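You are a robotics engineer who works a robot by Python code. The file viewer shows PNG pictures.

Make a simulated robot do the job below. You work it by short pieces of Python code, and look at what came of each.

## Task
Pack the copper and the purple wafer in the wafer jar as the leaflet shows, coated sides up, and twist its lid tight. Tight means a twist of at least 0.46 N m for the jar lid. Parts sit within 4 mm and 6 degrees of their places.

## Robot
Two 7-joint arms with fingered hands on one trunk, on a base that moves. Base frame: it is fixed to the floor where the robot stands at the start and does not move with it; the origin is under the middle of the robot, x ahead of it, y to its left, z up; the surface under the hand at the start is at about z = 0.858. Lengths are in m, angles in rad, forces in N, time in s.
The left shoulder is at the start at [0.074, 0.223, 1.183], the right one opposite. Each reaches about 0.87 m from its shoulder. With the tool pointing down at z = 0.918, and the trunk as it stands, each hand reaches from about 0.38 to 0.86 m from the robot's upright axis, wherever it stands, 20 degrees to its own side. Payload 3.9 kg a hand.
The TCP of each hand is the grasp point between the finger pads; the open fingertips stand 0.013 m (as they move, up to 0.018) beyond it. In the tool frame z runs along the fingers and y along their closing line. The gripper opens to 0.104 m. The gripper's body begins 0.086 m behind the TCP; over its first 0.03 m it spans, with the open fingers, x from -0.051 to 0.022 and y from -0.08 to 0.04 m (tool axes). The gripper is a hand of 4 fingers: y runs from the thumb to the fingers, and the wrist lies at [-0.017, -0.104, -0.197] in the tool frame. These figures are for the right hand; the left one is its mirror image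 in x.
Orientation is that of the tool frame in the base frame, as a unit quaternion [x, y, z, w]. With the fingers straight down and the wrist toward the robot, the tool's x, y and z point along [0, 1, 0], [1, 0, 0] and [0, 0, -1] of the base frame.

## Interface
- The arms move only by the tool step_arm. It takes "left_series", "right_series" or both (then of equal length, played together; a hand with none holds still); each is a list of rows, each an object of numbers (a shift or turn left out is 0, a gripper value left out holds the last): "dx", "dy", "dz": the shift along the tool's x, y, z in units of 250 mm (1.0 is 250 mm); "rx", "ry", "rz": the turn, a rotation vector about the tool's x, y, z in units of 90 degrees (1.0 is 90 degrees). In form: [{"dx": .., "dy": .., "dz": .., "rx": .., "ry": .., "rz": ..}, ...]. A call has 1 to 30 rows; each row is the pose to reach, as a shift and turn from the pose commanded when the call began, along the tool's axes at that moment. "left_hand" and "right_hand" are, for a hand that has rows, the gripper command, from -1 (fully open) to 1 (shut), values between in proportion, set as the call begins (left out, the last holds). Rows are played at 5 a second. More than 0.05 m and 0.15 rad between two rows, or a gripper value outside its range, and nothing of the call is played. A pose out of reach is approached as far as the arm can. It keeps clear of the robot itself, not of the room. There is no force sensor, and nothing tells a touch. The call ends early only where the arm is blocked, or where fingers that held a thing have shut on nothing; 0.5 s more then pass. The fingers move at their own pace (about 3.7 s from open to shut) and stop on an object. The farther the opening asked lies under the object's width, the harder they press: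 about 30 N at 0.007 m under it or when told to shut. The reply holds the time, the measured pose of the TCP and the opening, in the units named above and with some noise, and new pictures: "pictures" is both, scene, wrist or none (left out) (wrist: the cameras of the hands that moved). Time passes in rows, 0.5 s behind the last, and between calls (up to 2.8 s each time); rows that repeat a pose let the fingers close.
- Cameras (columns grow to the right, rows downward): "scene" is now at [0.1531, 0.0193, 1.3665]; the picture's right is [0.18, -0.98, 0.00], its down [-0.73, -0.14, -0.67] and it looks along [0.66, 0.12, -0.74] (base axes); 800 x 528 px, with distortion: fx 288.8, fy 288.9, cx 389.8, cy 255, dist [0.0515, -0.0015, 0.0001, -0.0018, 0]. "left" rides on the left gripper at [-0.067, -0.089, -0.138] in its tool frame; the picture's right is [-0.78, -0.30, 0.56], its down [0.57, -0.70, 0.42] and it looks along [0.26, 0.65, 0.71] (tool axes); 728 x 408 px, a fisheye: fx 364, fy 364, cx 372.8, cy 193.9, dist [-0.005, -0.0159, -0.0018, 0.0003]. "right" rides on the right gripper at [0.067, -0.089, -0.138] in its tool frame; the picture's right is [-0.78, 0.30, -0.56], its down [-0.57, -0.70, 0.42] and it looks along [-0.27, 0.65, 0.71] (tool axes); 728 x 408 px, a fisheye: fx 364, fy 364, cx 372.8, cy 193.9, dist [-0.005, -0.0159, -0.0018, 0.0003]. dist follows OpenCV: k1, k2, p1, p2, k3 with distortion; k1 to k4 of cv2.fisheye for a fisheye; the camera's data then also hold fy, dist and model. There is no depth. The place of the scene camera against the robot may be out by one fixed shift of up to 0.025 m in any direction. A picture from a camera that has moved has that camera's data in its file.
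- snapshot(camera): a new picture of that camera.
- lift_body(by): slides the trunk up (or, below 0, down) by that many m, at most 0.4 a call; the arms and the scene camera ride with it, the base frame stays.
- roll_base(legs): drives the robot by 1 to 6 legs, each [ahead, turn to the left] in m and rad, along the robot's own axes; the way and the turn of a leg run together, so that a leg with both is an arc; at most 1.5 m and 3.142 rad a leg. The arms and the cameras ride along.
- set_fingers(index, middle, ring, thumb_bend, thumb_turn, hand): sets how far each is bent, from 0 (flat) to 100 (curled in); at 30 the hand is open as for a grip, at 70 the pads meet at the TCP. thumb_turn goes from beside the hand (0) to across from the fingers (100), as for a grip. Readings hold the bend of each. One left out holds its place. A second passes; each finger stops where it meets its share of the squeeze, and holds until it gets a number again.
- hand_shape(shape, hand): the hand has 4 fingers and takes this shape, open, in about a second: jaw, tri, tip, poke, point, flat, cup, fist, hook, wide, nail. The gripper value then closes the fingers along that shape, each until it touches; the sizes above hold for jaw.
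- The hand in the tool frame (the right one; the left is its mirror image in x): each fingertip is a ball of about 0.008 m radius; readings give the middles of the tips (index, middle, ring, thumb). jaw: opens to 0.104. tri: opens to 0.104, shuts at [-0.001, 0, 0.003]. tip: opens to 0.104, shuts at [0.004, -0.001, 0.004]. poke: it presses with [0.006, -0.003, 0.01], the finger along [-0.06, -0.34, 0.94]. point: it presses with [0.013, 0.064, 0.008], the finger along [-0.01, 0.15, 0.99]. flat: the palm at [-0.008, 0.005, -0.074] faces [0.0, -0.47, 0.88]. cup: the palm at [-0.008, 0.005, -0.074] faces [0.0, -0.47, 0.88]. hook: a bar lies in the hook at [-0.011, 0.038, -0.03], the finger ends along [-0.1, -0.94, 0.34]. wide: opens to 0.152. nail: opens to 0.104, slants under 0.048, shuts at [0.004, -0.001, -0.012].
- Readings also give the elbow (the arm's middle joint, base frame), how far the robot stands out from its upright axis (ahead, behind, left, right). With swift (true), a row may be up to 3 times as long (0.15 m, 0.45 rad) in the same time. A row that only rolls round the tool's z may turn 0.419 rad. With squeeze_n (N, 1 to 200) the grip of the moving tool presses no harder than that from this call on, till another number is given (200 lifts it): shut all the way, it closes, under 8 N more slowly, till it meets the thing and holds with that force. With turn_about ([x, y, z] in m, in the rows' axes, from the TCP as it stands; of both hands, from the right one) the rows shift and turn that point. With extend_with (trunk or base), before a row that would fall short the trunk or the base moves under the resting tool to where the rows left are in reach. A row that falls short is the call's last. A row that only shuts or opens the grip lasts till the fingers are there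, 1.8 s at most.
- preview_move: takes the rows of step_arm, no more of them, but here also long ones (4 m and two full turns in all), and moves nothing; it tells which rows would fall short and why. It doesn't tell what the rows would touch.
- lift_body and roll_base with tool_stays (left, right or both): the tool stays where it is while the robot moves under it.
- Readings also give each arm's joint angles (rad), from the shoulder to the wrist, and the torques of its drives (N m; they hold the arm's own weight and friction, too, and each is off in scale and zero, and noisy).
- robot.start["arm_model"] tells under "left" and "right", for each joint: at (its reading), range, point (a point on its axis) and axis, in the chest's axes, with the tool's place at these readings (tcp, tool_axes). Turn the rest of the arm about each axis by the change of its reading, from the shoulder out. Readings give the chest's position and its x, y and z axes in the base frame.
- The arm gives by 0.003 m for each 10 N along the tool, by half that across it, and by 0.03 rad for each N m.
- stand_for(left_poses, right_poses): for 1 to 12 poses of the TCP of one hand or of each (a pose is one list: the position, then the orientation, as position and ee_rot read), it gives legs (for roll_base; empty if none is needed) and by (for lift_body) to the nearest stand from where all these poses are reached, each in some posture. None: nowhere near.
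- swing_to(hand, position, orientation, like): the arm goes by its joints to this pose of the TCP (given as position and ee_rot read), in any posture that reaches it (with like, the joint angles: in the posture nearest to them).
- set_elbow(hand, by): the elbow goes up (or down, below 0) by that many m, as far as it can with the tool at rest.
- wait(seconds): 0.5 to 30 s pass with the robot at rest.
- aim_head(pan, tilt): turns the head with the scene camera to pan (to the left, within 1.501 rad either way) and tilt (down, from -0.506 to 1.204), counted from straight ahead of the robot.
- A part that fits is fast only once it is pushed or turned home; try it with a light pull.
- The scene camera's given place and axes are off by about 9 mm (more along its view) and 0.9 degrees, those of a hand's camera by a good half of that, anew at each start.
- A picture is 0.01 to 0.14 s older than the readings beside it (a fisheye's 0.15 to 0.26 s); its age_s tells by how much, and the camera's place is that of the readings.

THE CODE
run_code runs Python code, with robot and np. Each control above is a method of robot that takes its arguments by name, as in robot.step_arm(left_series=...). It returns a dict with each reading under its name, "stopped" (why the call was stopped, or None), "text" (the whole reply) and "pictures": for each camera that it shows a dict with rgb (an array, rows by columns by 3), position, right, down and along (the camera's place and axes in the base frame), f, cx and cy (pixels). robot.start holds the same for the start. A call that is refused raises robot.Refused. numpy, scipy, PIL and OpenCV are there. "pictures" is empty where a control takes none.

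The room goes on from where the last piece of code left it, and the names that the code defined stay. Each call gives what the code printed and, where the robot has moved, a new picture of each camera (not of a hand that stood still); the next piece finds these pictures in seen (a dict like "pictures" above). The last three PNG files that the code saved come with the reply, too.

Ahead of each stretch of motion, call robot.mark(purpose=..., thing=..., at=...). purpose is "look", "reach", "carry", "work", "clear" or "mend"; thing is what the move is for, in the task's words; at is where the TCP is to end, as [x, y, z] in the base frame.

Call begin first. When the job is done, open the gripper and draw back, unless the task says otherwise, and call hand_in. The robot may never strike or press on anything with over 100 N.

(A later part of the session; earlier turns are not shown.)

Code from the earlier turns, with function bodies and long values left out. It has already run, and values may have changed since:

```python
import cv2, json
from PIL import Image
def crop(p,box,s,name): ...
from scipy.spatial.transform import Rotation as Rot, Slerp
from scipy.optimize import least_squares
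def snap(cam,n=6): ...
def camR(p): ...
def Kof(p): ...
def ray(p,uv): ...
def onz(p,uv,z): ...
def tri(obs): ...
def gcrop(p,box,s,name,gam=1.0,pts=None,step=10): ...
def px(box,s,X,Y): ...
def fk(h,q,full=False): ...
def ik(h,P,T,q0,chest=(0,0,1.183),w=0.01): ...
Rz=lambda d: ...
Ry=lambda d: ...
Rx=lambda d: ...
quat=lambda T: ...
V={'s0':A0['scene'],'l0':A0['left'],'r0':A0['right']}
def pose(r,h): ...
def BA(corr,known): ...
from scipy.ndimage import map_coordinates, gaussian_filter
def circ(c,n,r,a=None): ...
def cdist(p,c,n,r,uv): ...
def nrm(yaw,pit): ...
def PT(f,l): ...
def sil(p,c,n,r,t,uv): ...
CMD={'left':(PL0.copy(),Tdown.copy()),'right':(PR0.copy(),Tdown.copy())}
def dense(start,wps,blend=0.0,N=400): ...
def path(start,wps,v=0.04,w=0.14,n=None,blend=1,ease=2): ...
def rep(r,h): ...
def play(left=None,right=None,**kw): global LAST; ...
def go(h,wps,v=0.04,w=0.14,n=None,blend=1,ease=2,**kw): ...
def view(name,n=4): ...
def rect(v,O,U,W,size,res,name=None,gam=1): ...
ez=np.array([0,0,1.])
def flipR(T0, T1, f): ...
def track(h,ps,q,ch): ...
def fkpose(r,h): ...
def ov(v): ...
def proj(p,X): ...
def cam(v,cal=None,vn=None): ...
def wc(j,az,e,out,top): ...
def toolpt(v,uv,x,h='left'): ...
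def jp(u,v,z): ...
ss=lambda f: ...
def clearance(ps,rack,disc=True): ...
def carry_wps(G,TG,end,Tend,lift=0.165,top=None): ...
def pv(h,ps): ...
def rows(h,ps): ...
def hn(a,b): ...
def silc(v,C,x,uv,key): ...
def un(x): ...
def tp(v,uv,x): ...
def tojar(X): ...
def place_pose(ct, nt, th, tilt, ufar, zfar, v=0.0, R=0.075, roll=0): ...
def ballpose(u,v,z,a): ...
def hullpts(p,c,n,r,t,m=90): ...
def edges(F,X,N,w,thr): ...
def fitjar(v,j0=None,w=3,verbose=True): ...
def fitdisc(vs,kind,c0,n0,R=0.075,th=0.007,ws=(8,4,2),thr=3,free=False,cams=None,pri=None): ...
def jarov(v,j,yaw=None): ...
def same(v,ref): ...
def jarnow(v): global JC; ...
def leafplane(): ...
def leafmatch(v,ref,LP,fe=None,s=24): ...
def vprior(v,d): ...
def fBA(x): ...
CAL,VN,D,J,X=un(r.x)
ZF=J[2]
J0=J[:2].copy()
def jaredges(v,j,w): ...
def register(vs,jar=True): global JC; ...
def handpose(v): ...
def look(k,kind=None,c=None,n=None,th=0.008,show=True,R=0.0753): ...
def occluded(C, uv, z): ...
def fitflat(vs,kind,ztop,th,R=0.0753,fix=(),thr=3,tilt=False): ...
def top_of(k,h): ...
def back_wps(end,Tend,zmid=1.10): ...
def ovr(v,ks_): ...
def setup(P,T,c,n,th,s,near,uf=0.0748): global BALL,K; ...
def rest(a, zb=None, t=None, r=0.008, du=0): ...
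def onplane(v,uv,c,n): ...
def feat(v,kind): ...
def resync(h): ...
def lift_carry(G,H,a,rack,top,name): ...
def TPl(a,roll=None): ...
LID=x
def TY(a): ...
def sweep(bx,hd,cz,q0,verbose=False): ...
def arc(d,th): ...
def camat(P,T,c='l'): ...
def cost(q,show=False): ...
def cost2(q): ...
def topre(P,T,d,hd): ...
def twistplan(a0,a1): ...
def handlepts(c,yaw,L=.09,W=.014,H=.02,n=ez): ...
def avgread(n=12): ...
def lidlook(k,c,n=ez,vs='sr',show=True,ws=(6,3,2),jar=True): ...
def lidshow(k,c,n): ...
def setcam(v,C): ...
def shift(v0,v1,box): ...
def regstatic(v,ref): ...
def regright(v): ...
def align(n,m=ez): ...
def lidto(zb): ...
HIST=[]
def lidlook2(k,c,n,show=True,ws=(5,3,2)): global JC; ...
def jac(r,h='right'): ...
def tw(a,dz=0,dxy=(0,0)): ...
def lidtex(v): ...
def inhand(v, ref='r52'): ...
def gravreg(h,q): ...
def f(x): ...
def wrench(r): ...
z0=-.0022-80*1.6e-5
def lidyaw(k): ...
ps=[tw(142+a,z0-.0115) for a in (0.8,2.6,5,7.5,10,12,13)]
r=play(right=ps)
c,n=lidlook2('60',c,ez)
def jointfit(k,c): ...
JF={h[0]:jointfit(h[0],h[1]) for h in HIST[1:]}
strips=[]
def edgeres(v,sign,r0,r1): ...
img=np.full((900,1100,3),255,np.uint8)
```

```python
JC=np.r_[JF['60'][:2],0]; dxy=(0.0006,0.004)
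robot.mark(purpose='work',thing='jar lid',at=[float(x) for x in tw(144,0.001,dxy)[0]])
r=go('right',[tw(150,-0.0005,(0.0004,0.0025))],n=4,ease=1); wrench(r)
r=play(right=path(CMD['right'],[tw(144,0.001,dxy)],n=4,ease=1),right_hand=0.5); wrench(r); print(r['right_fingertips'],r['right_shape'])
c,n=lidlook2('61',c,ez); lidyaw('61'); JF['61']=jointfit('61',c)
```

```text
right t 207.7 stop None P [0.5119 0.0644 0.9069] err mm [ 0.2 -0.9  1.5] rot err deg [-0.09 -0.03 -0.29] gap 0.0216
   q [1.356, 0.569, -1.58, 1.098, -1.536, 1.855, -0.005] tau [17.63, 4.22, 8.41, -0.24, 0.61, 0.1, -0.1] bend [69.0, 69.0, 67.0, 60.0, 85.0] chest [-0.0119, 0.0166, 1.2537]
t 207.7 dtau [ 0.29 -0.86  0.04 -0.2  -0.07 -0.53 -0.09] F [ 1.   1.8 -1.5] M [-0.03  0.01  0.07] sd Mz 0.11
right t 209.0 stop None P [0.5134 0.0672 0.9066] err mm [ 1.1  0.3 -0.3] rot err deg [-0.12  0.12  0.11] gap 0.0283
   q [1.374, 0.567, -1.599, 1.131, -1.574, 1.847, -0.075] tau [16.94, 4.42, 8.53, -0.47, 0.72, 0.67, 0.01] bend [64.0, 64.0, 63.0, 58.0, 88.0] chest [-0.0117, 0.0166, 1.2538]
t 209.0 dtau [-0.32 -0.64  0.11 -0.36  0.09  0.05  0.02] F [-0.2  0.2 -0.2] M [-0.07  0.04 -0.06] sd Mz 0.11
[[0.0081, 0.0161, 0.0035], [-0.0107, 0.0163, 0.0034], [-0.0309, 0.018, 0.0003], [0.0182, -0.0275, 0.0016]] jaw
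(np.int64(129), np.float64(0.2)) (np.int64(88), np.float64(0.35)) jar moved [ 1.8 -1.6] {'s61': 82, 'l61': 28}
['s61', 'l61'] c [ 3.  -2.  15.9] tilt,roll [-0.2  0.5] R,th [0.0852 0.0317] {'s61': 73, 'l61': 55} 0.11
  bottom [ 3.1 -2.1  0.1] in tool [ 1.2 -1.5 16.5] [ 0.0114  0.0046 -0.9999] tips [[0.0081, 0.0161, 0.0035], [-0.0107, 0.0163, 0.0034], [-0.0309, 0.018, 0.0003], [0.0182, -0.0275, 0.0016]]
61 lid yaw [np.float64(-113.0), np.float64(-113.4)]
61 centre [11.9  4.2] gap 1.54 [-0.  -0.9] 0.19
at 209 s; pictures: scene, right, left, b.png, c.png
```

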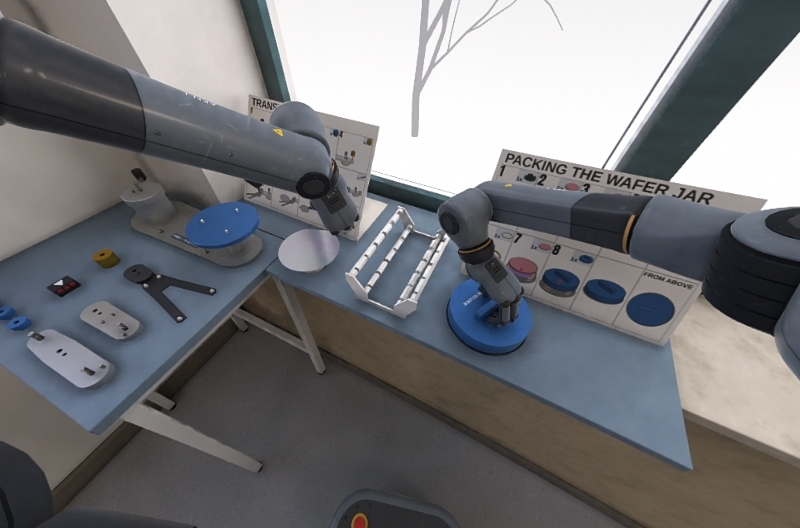

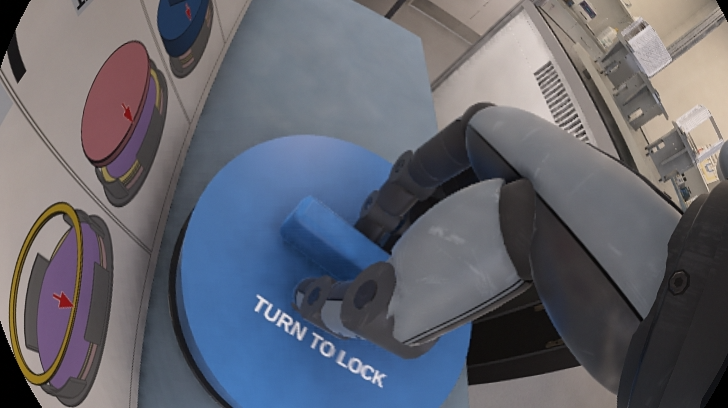

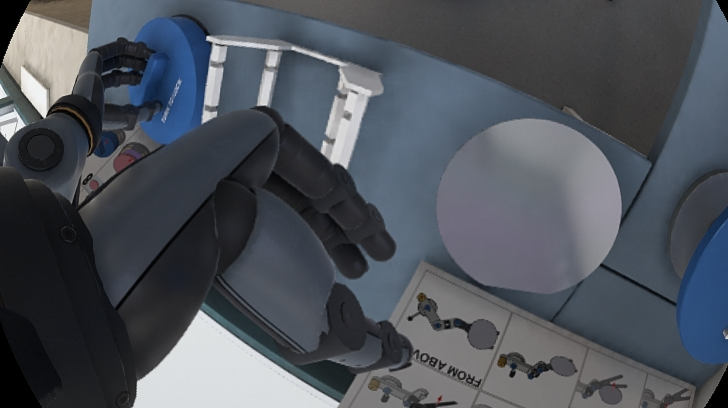

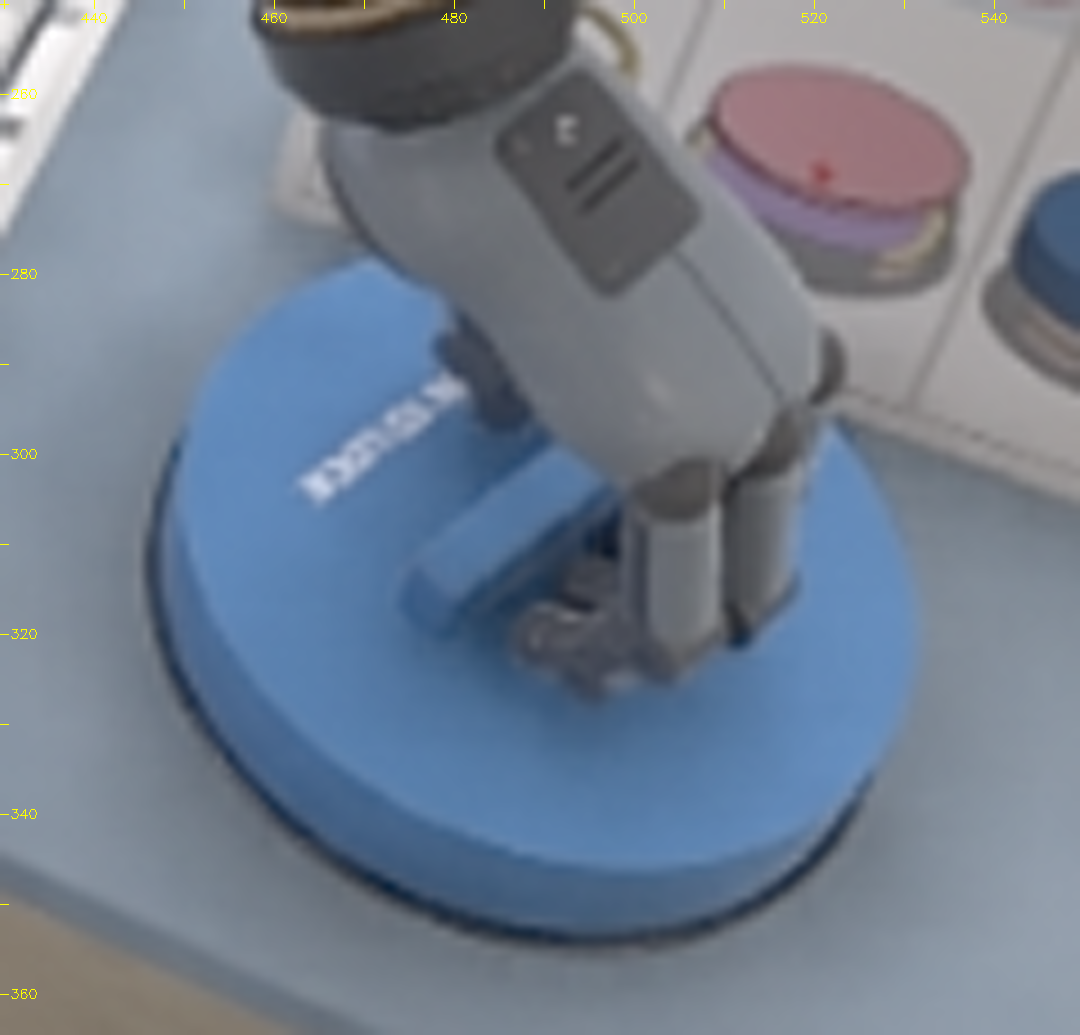

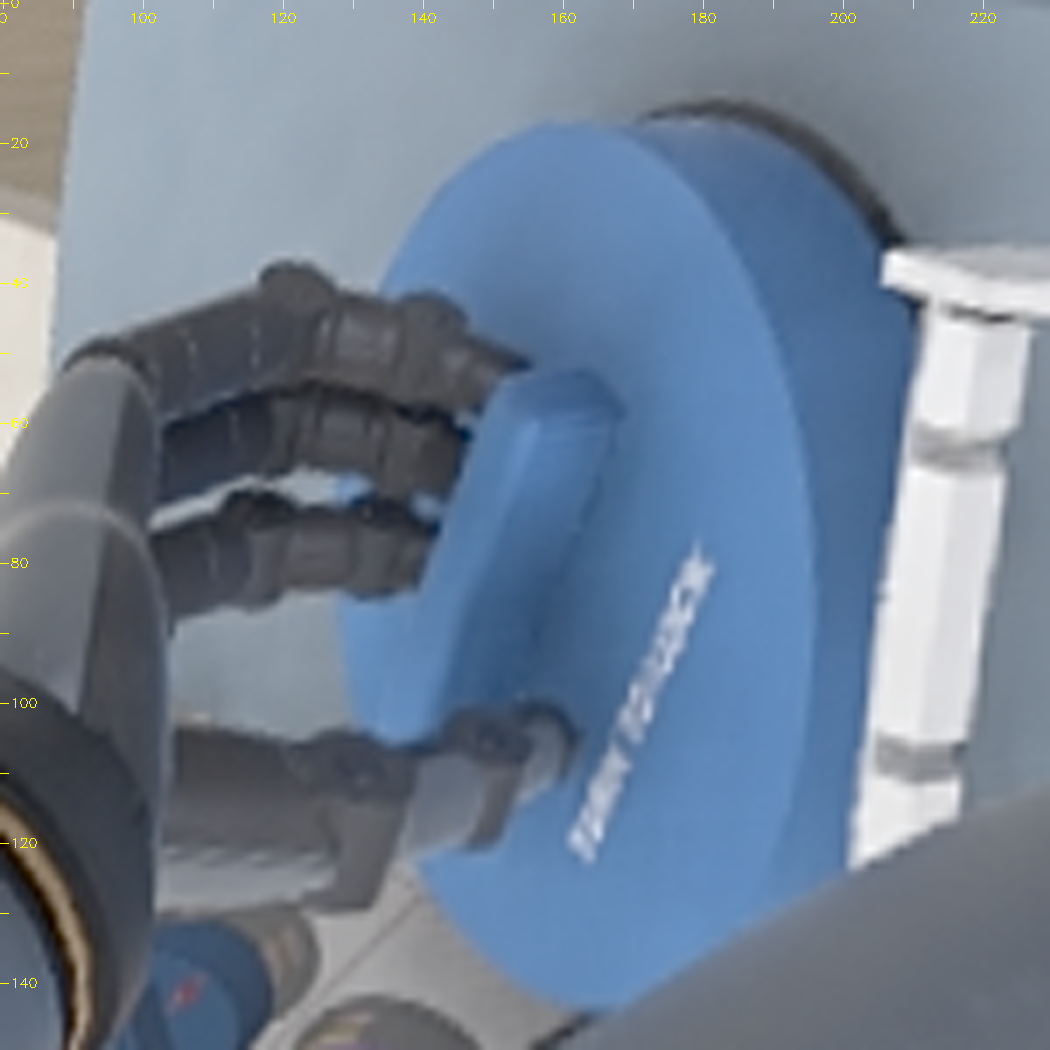

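```python
dxy=(0.004,0.003)
robot.mark(purpose='work',thing='jar lid',at=[float(x) for x in tw(146,0.011,dxy)[0]])
LAST=r=robot.set_fingers(hand='right',thumb_turn=100); print(r['right_fingertips'])
r=play(right=path(CMD['right'],[tw(146,0.0005,dxy)],n=2)+[tw(146,0.0005,dxy)]*2,right_hand=1); print(r['right_fingertips'])
if r['right_finger_gap']<0.016:
    r=go('right',[tw(146,0.011,dxy)],n=4,ease=1); wrench(r)
c,n=lidlook2('62',c+[0,0,.007],ez,ws=(7,3,2)); lidyaw('62')
```

```text
[[0.0078, 0.0179, 0.0039], [-0.0112, 0.0176, 0.0037], [-0.0308, 0.0203, 0.0007], [0.0104, -0.0249, 0.0025]]
right t 211.6 stop None P [0.5167 0.0663 0.9089] err mm [1.2 0.4 2.5] rot err deg [ 0.08 -0.16  0.14] gap 0.0115
   q [1.37, 0.569, -1.592, 1.115, -1.566, 1.847, -0.059] tau [16.13, 4.89, 7.49, -0.94, 0.3, 0.64, 0.09] bend [68.0, 68.0, 68.0, 64.0, 100.0] chest [-0.012, 0.0167, 1.2538]
[[0.0083, 0.0111, 0.0027], [-0.0119, 0.011, 0.0025], [-0.0296, 0.0099, 0.0002], [-0.0012, -0.0157, 0.0027]]
right t 212.9 stop None P [0.5156 0.063  0.9165] err mm [ 0.1 -2.9 -0.4] rot err deg [-0.03 -0.14  0.13] gap 0.0089
   q [1.422, 0.583, -1.655, 1.136, -1.499, 1.827, -0.054] tau [18.27, 5.6, 9.3, -0.61, 0.72, 0.86, 0.04] bend [68.0, 68.0, 68.0, 64.0, 100.0] chest [-0.0125, 0.0162, 1.2546]
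t 212.9 dtau [ 0.9   0.38  0.95 -0.09  0.08  0.24  0.05] F [0.1 0.2 2.7] M [ 0.01  0.   -0.02] sd Mz 0.11
(np.int64(112), np.float64(0.27)) (np.int64(96), np.float64(0.24)) jar moved [ 6.7 -4.7] {'s62': 78, 'l62': 23}
['s62', 'l62'] c [ 2.9 -3.8 25.4] tilt,roll [-1.2 -0.4] R,th [0.0852 0.0317] {'s62': 73, 'l62': 78} 0.12
  bottom [ 3.3 -3.7  9.5] in tool [-2.  -2.6 16.9] [ 0.0056  0.0222 -0.9997] tips [[0.008, 0.0123, 0.0022], [-0.0119, 0.011, 0.0025], [-0.0296, 0.0099, 0.0002], [-0.0009, -0.0143, 0.0026]]
62 lid yaw [np.float64(-113.2), np.float64(-115.0)]
at 213 s; pictures: scene, right, b.png, c.png
```

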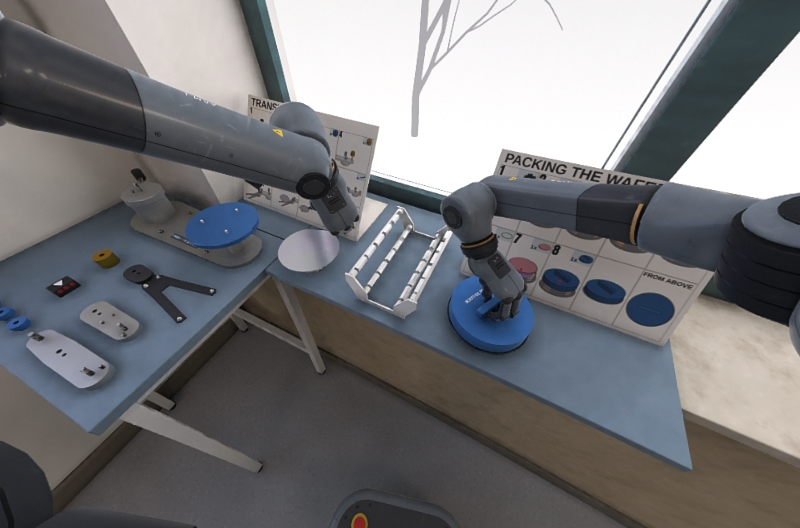

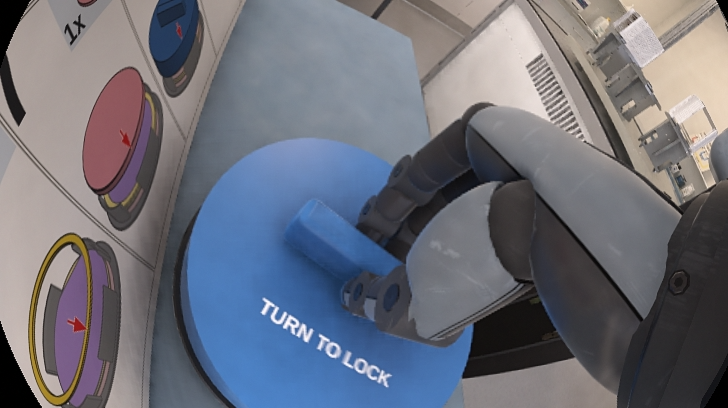

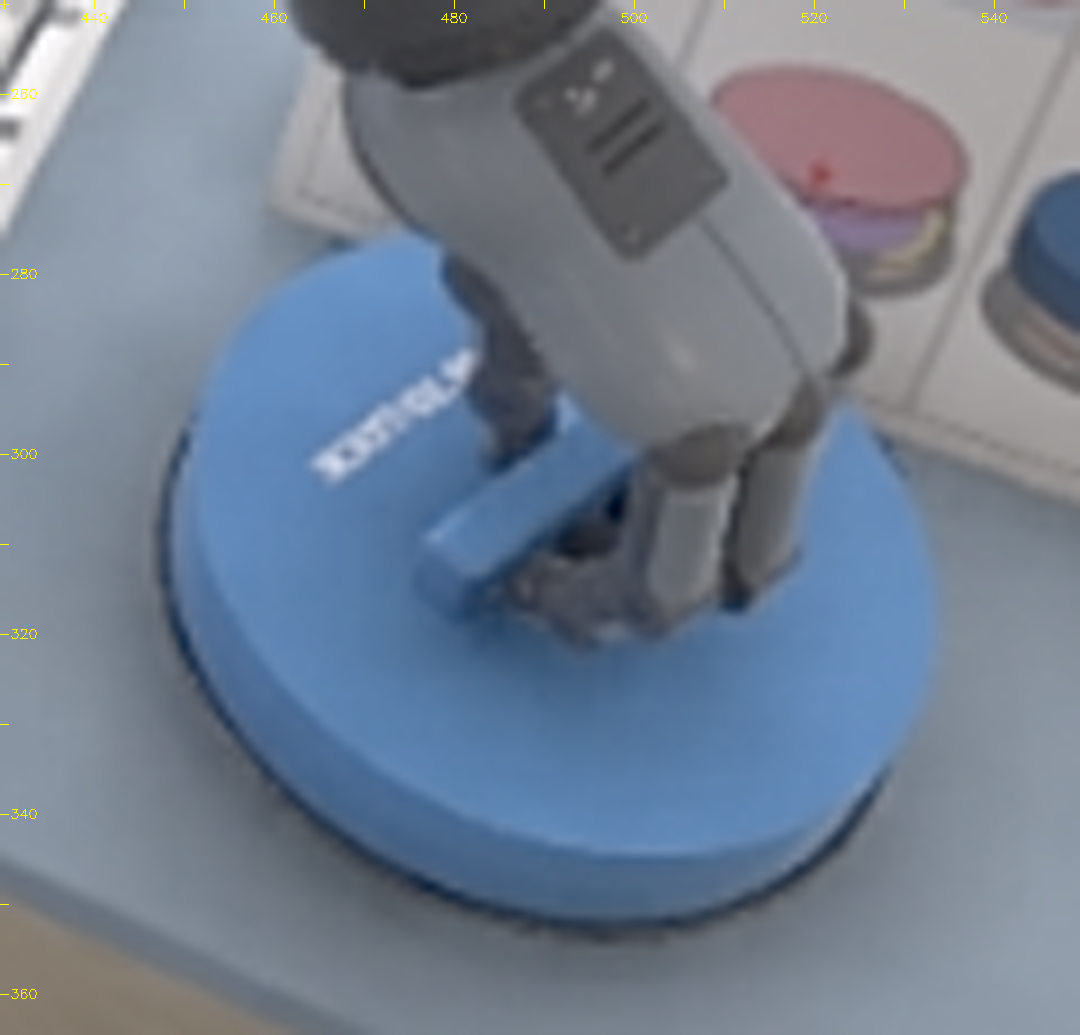

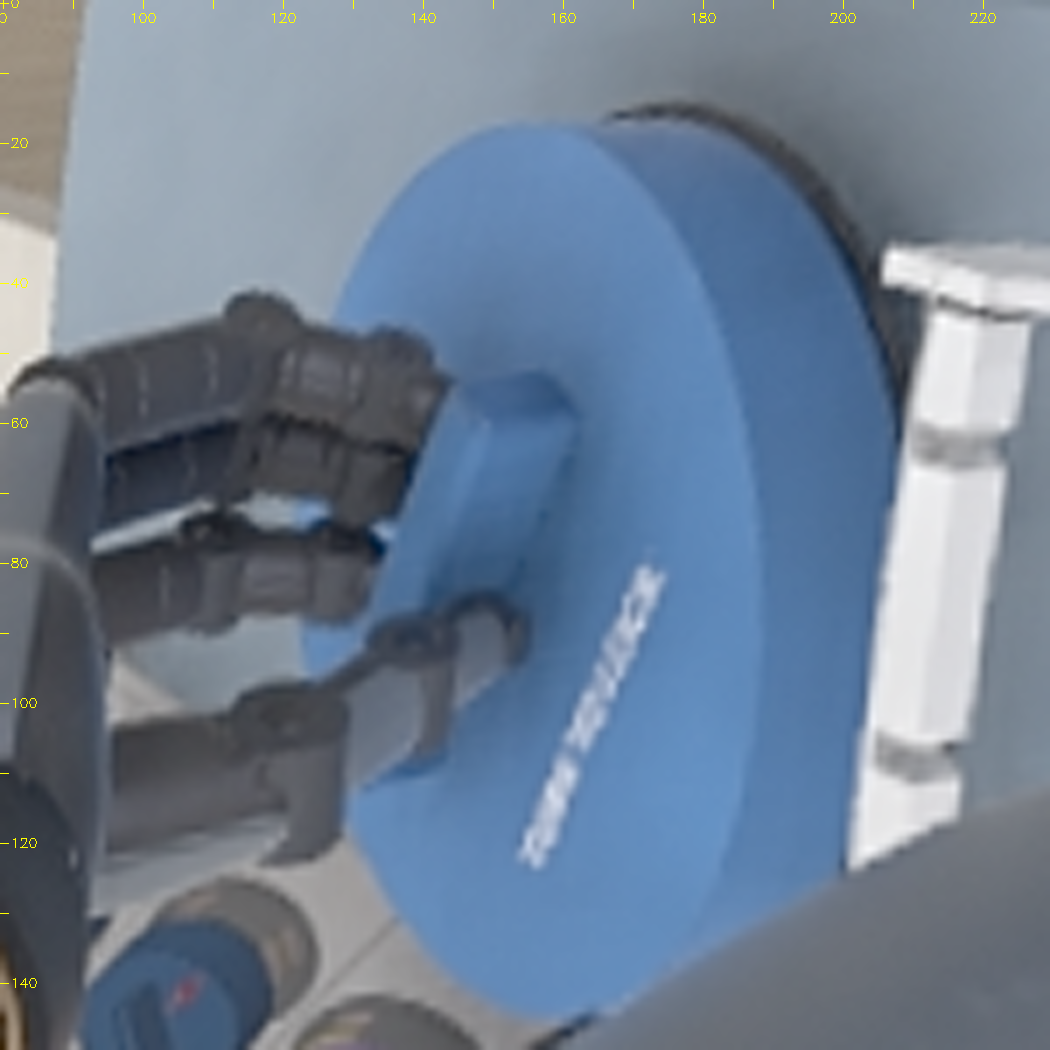

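```python
P0,T0=CMD['right']; bot=c-n*LID[4]; dR=Rot.from_matrix(align(n))
def back(f,z):
    R_=Rz(47*f)@Rot.from_rotvec(dR.as_rotvec()*0.8*f).as_matrix()
    return (np.r_[bot[:2]+(J0+[0.001,0]-bot[:2])*f,ZF+z]+R_@(P0-bot),R_@T0)
wps=[back(.25,.0105),back(.5,.0105),back(.75,.009),back(.95,.0065),back(1,.0045)]
ps=path(CMD['right'],wps,w=0.11,ease=2)+[back(1,.002),back(1,0),back(1,-.0012)]
pv('right',ps)
robot.mark(purpose='carry',thing='wafer jar',at=[float(x) for x in ps[-1][0]])
r=play(right=ps); wrench(r)
JC=np.r_[J0+[0.001,0],0]
c,n=lidlook2('63',jp(0,0,ZF+LID[4]),ez,ws=(7,3,2)); lidyaw('63'); JF['63']=jointfit('63',c)
```

```text
every row is in reach
right t 215.6 stop None P [0.5044 0.0648 0.911 ] err mm [ 0.4 -0.3  4.8] rot err deg [ 0.07  0.17 -0.24] gap 0.0092
   q [1.531, 0.663, -1.765, 1.517, -1.81, 1.66, -0.503] tau [12.6, 3.51, 6.84, -1.07, 0.13, -0.35, -0.12] bend [68.0, 68.0, 69.0, 64.0, 100.0] chest [-0.0142, 0.0155, 1.2548]
t 215.6 dtau [-3.48 -1.47 -1.86 -0.55 -0.18 -0.86 -0.12] F [ 1.6  0.7 -9.1] M [-0.12  0.06  0.02] sd Mz 0.13
(np.int64(120), np.float64(0.3)) (np.int64(94), np.float64(0.38)) jar moved [-2.9  0.3] {'s63': 78, 'l63': 65}
['s63', 'l63'] c [-1.8 -0.1 16.3] tilt,roll [-0.2  0.1] R,th [0.0852 0.0317] {'s63': 72, 'l63': 67} 0.12
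  bottom [-1.8 -0.2  0.4] in tool [-2.8 -1.2 20.6] [ 0.0015  0.0135 -0.9999] tips [[0.0081, 0.0125, 0.0043], [-0.0119, 0.011, 0.0025], [-0.0296, 0.0099, 0.0002], [-0.0009, -0.0143, 0.0026]]
63 lid yaw [np.float64(-68.2), np.float64(-68.8)]
63 centre [-1.5  0.6] gap 1.39 [ 0.1 -0.6] 0.19
at 216 s; pictures: scene, right, b.png, c.png
```

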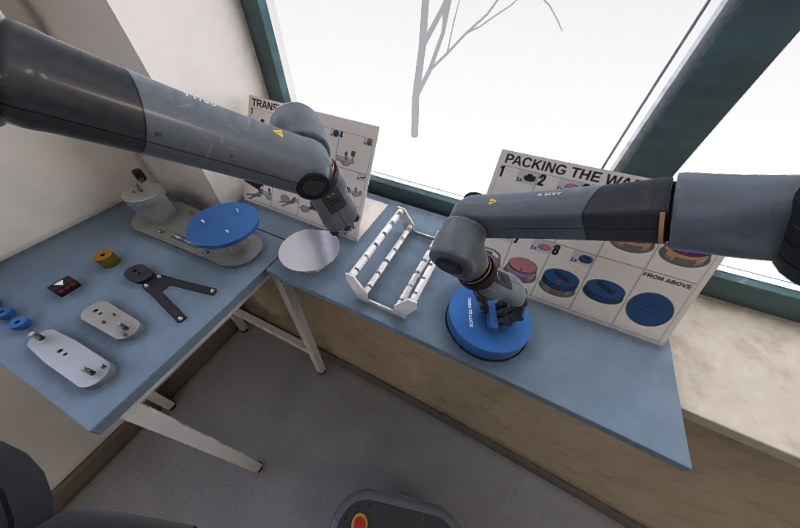

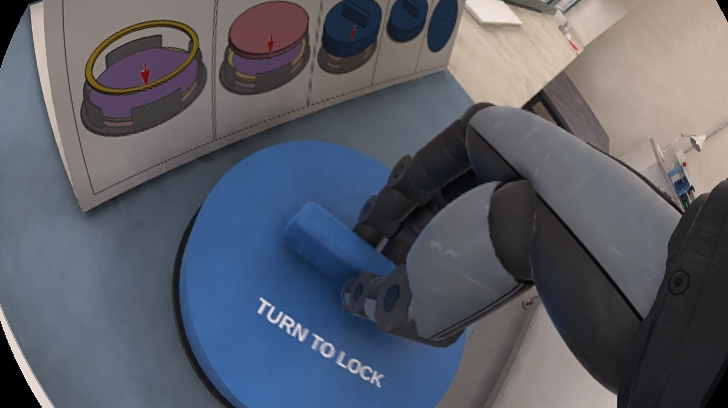

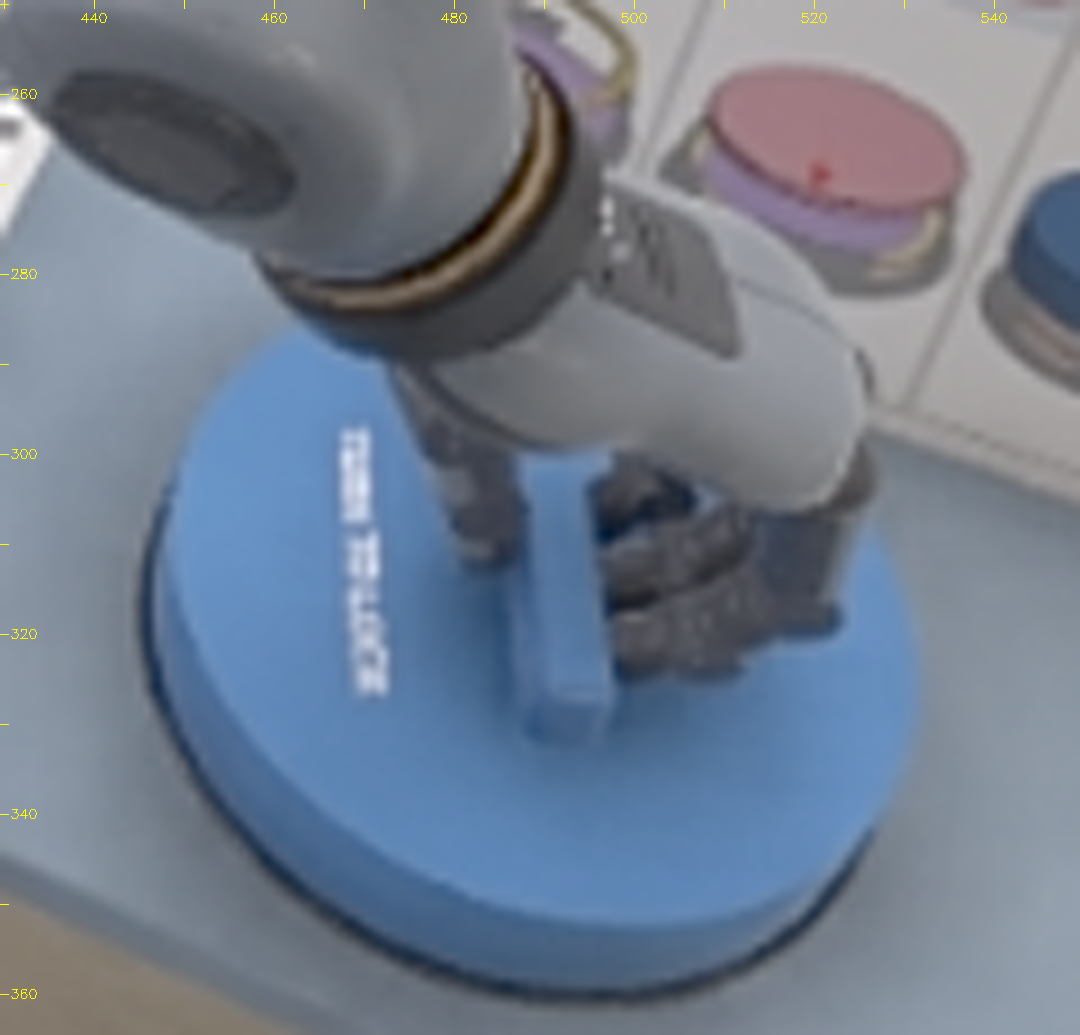

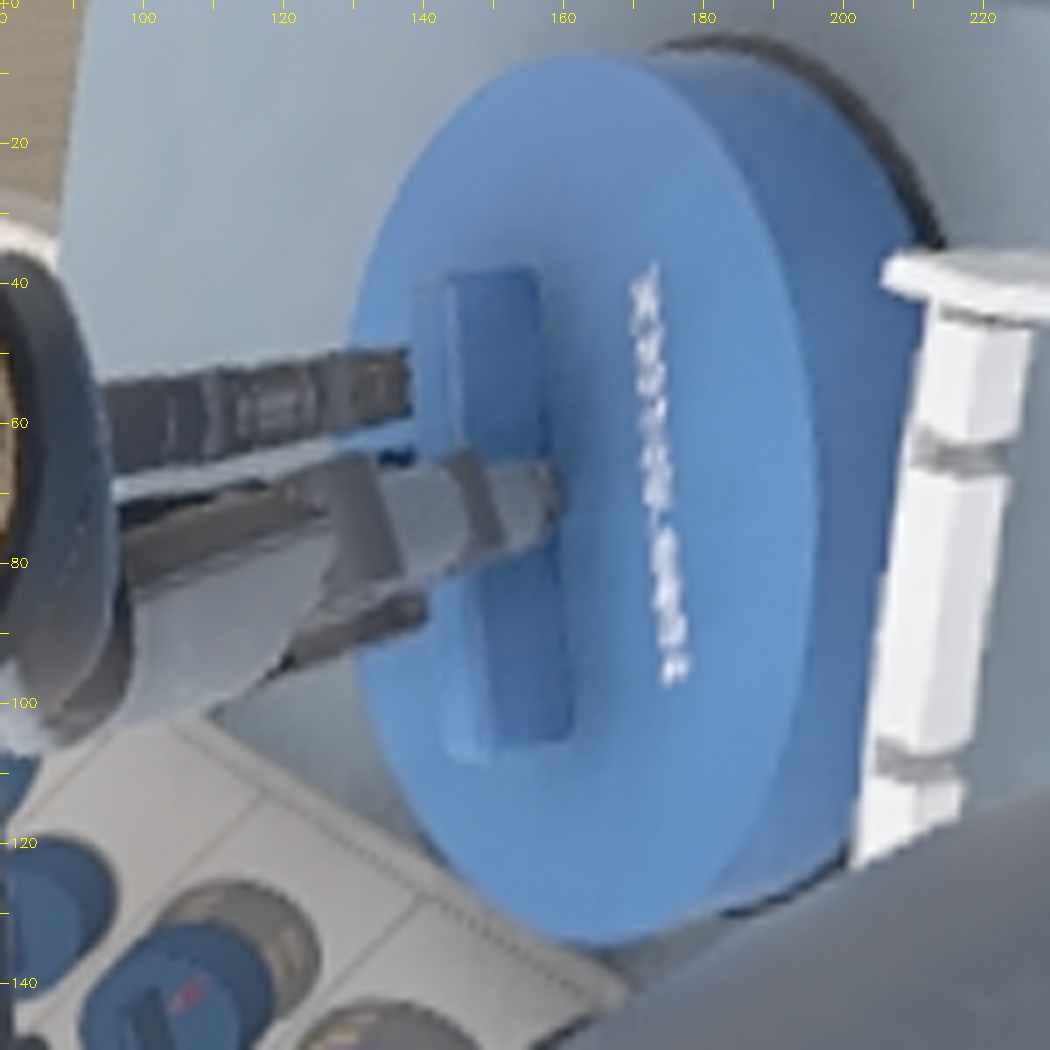

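```python
P0,T0=CMD['right']; Pe=np.array([0.49,-0.07,1.05])
ps=[(P0+[0,0,z],T0) for z in (.002,.003,.004,.007)]
ps+=path(ps[-1],[(P0+[0,0,.05],T0),(Pe,TY(-30))],v=0.03,w=0.13,ease=2); pv('right',ps)
robot.mark(purpose='clear',thing='jar lid',at=[float(x) for x in Pe])
r=play(right=ps,right_hand=-1)
JC=np.r_[JF['63'][:2],0]
c,n=lidlook2('64',c,ez); JF['64']=jointfit('64',c)
Image.fromarray(robot.start['pictures']['scene']['rgb']).save('a.png')
```

```text
every row is in reach
right t 218.7 stop None P [ 0.4896 -0.07    1.0502] err mm [-0.4  0.   0.2] rot err deg [0.26 0.02 0.1 ] gap 0.0964
   q [1.78, 1.52, -1.763, 2.265, -1.969, 1.501, -1.157] tau [10.81, 1.95, 8.74, -1.22, -0.01, 0.1, -0.06] bend [30.0, 30.0, 30.0, 36.0, 98.0] chest [-0.013, 0.0151, 1.255]
(np.int64(182), np.float64(0.16)) (np.int64(103), np.float64(0.3)) jar moved [-0.4 -0.2] {'s64': 72, 'l64': 67}
['s64', 'l64'] c [ 0.5 -0.7 16.5] tilt,roll [-0.4  0.1] R,th [0.0852 0.0317] {'s64': 90, 'l64': 74} 0.1
  bottom [ 0.6 -0.8  0.6] in tool [121.9 -56.4 160.2] [ 0.0021 -0.0099 -0.9999] tips [[0.012, 0.059, 0.0032], [-0.011, 0.0601, 0.0036], [-0.0352, 0.0589, 0.0009], [0.0001, -0.0602, 0.0007]]
64 centre [-1.7  0.6] gap 1.61 [ 0.1 -0.6] 0.11
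at 219 s; pictures: scene, right, b.png, c.png, a.png
```

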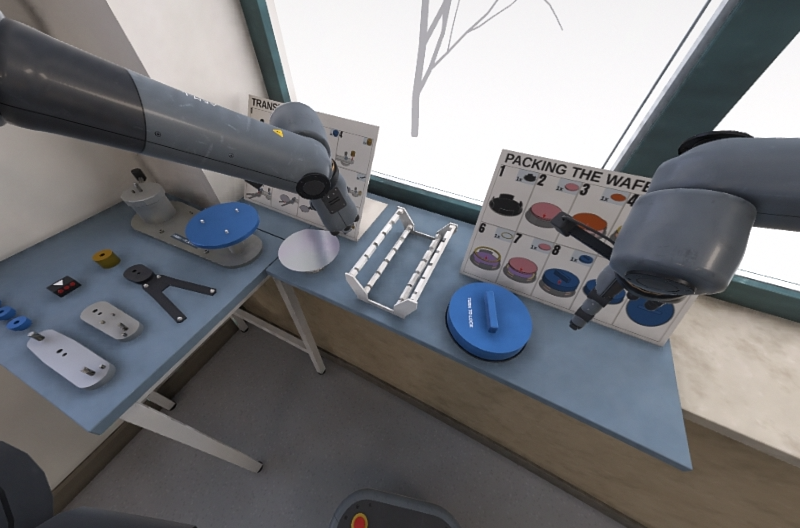

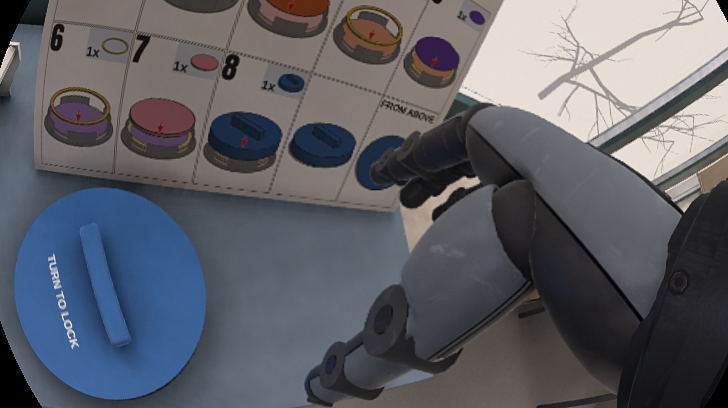

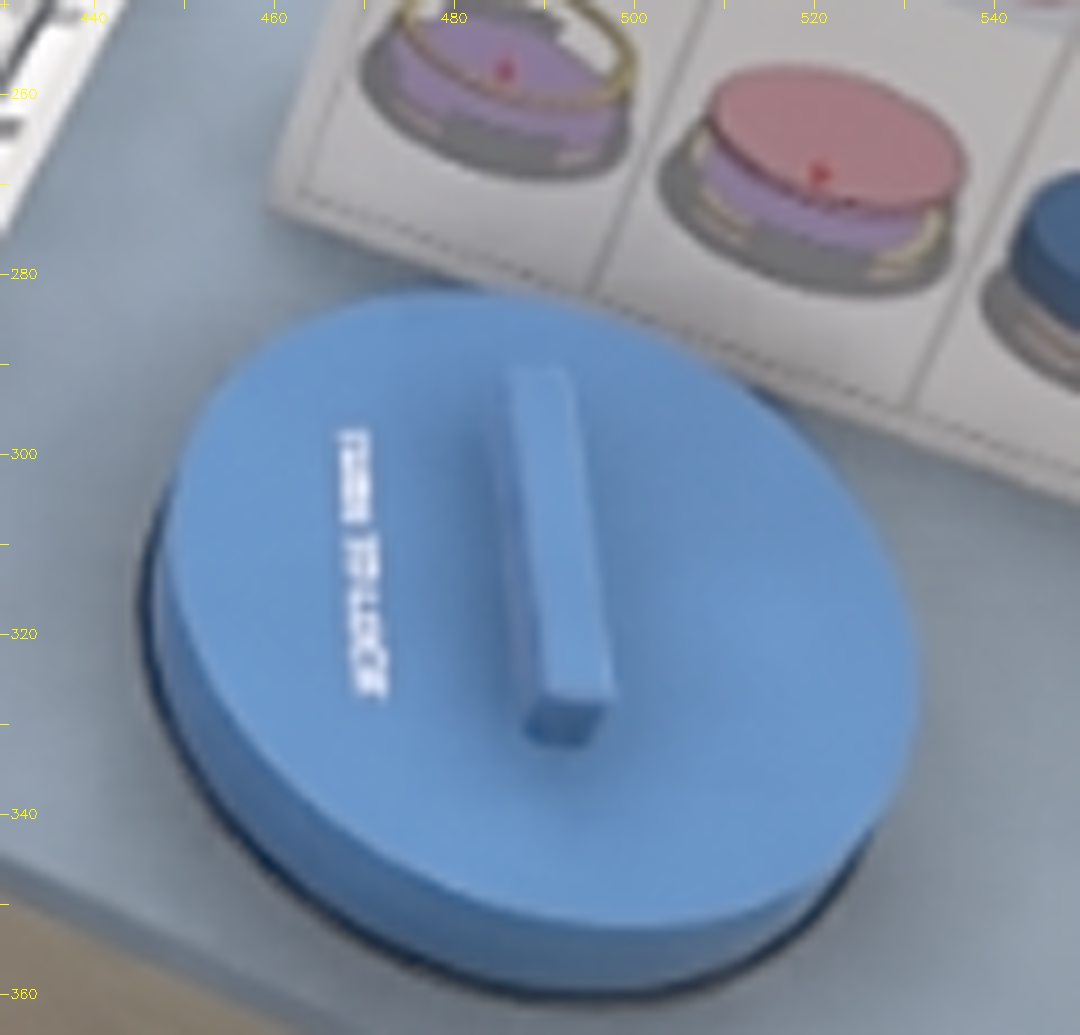

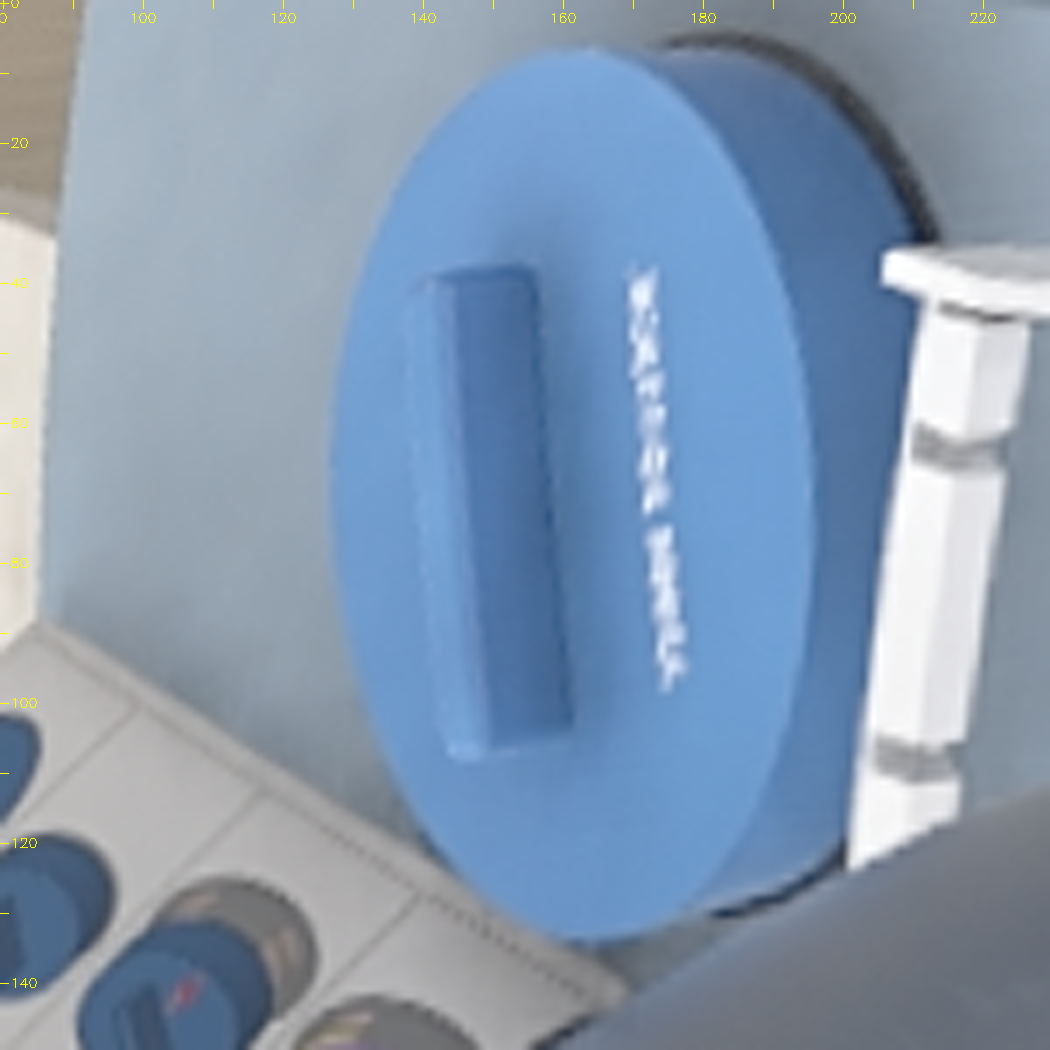

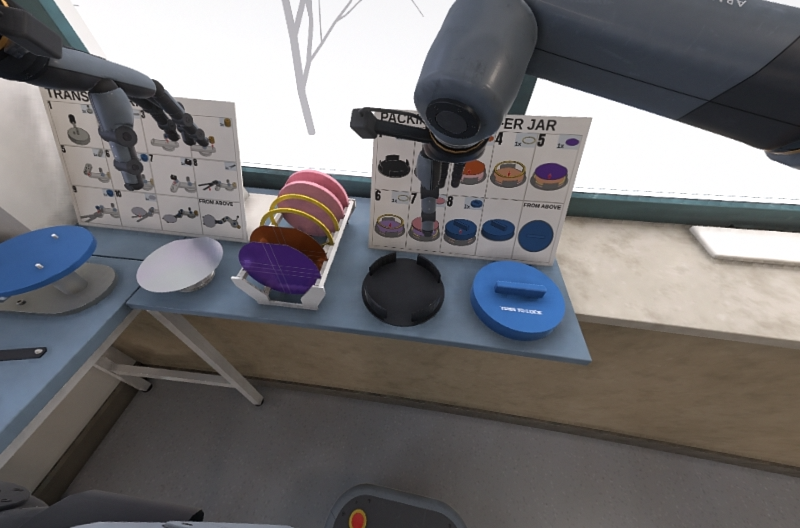

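```python
robot.mark(purpose='clear',thing='wafer jar',at=[float(x) for x in CMD['left'][0]])
LAST=r=robot.hand_shape(shape='jaw',hand='left'); print(r['left_finger_gap'],r['right_finger_gap'],r['stopped'])
```

```text
0.0944 0.0964 None
at 220 s; pictures: scene, left
```

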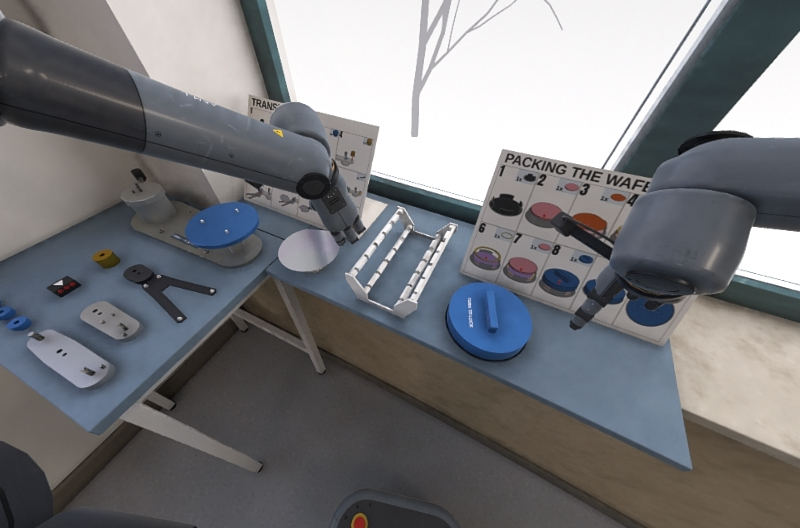

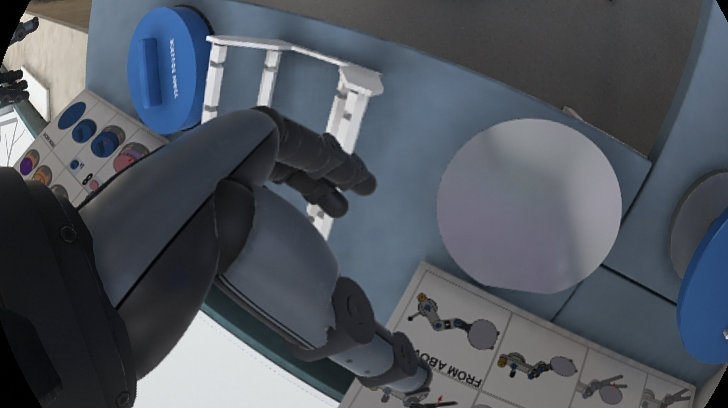

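Request:
hand_in()

```text
Handed in.
```

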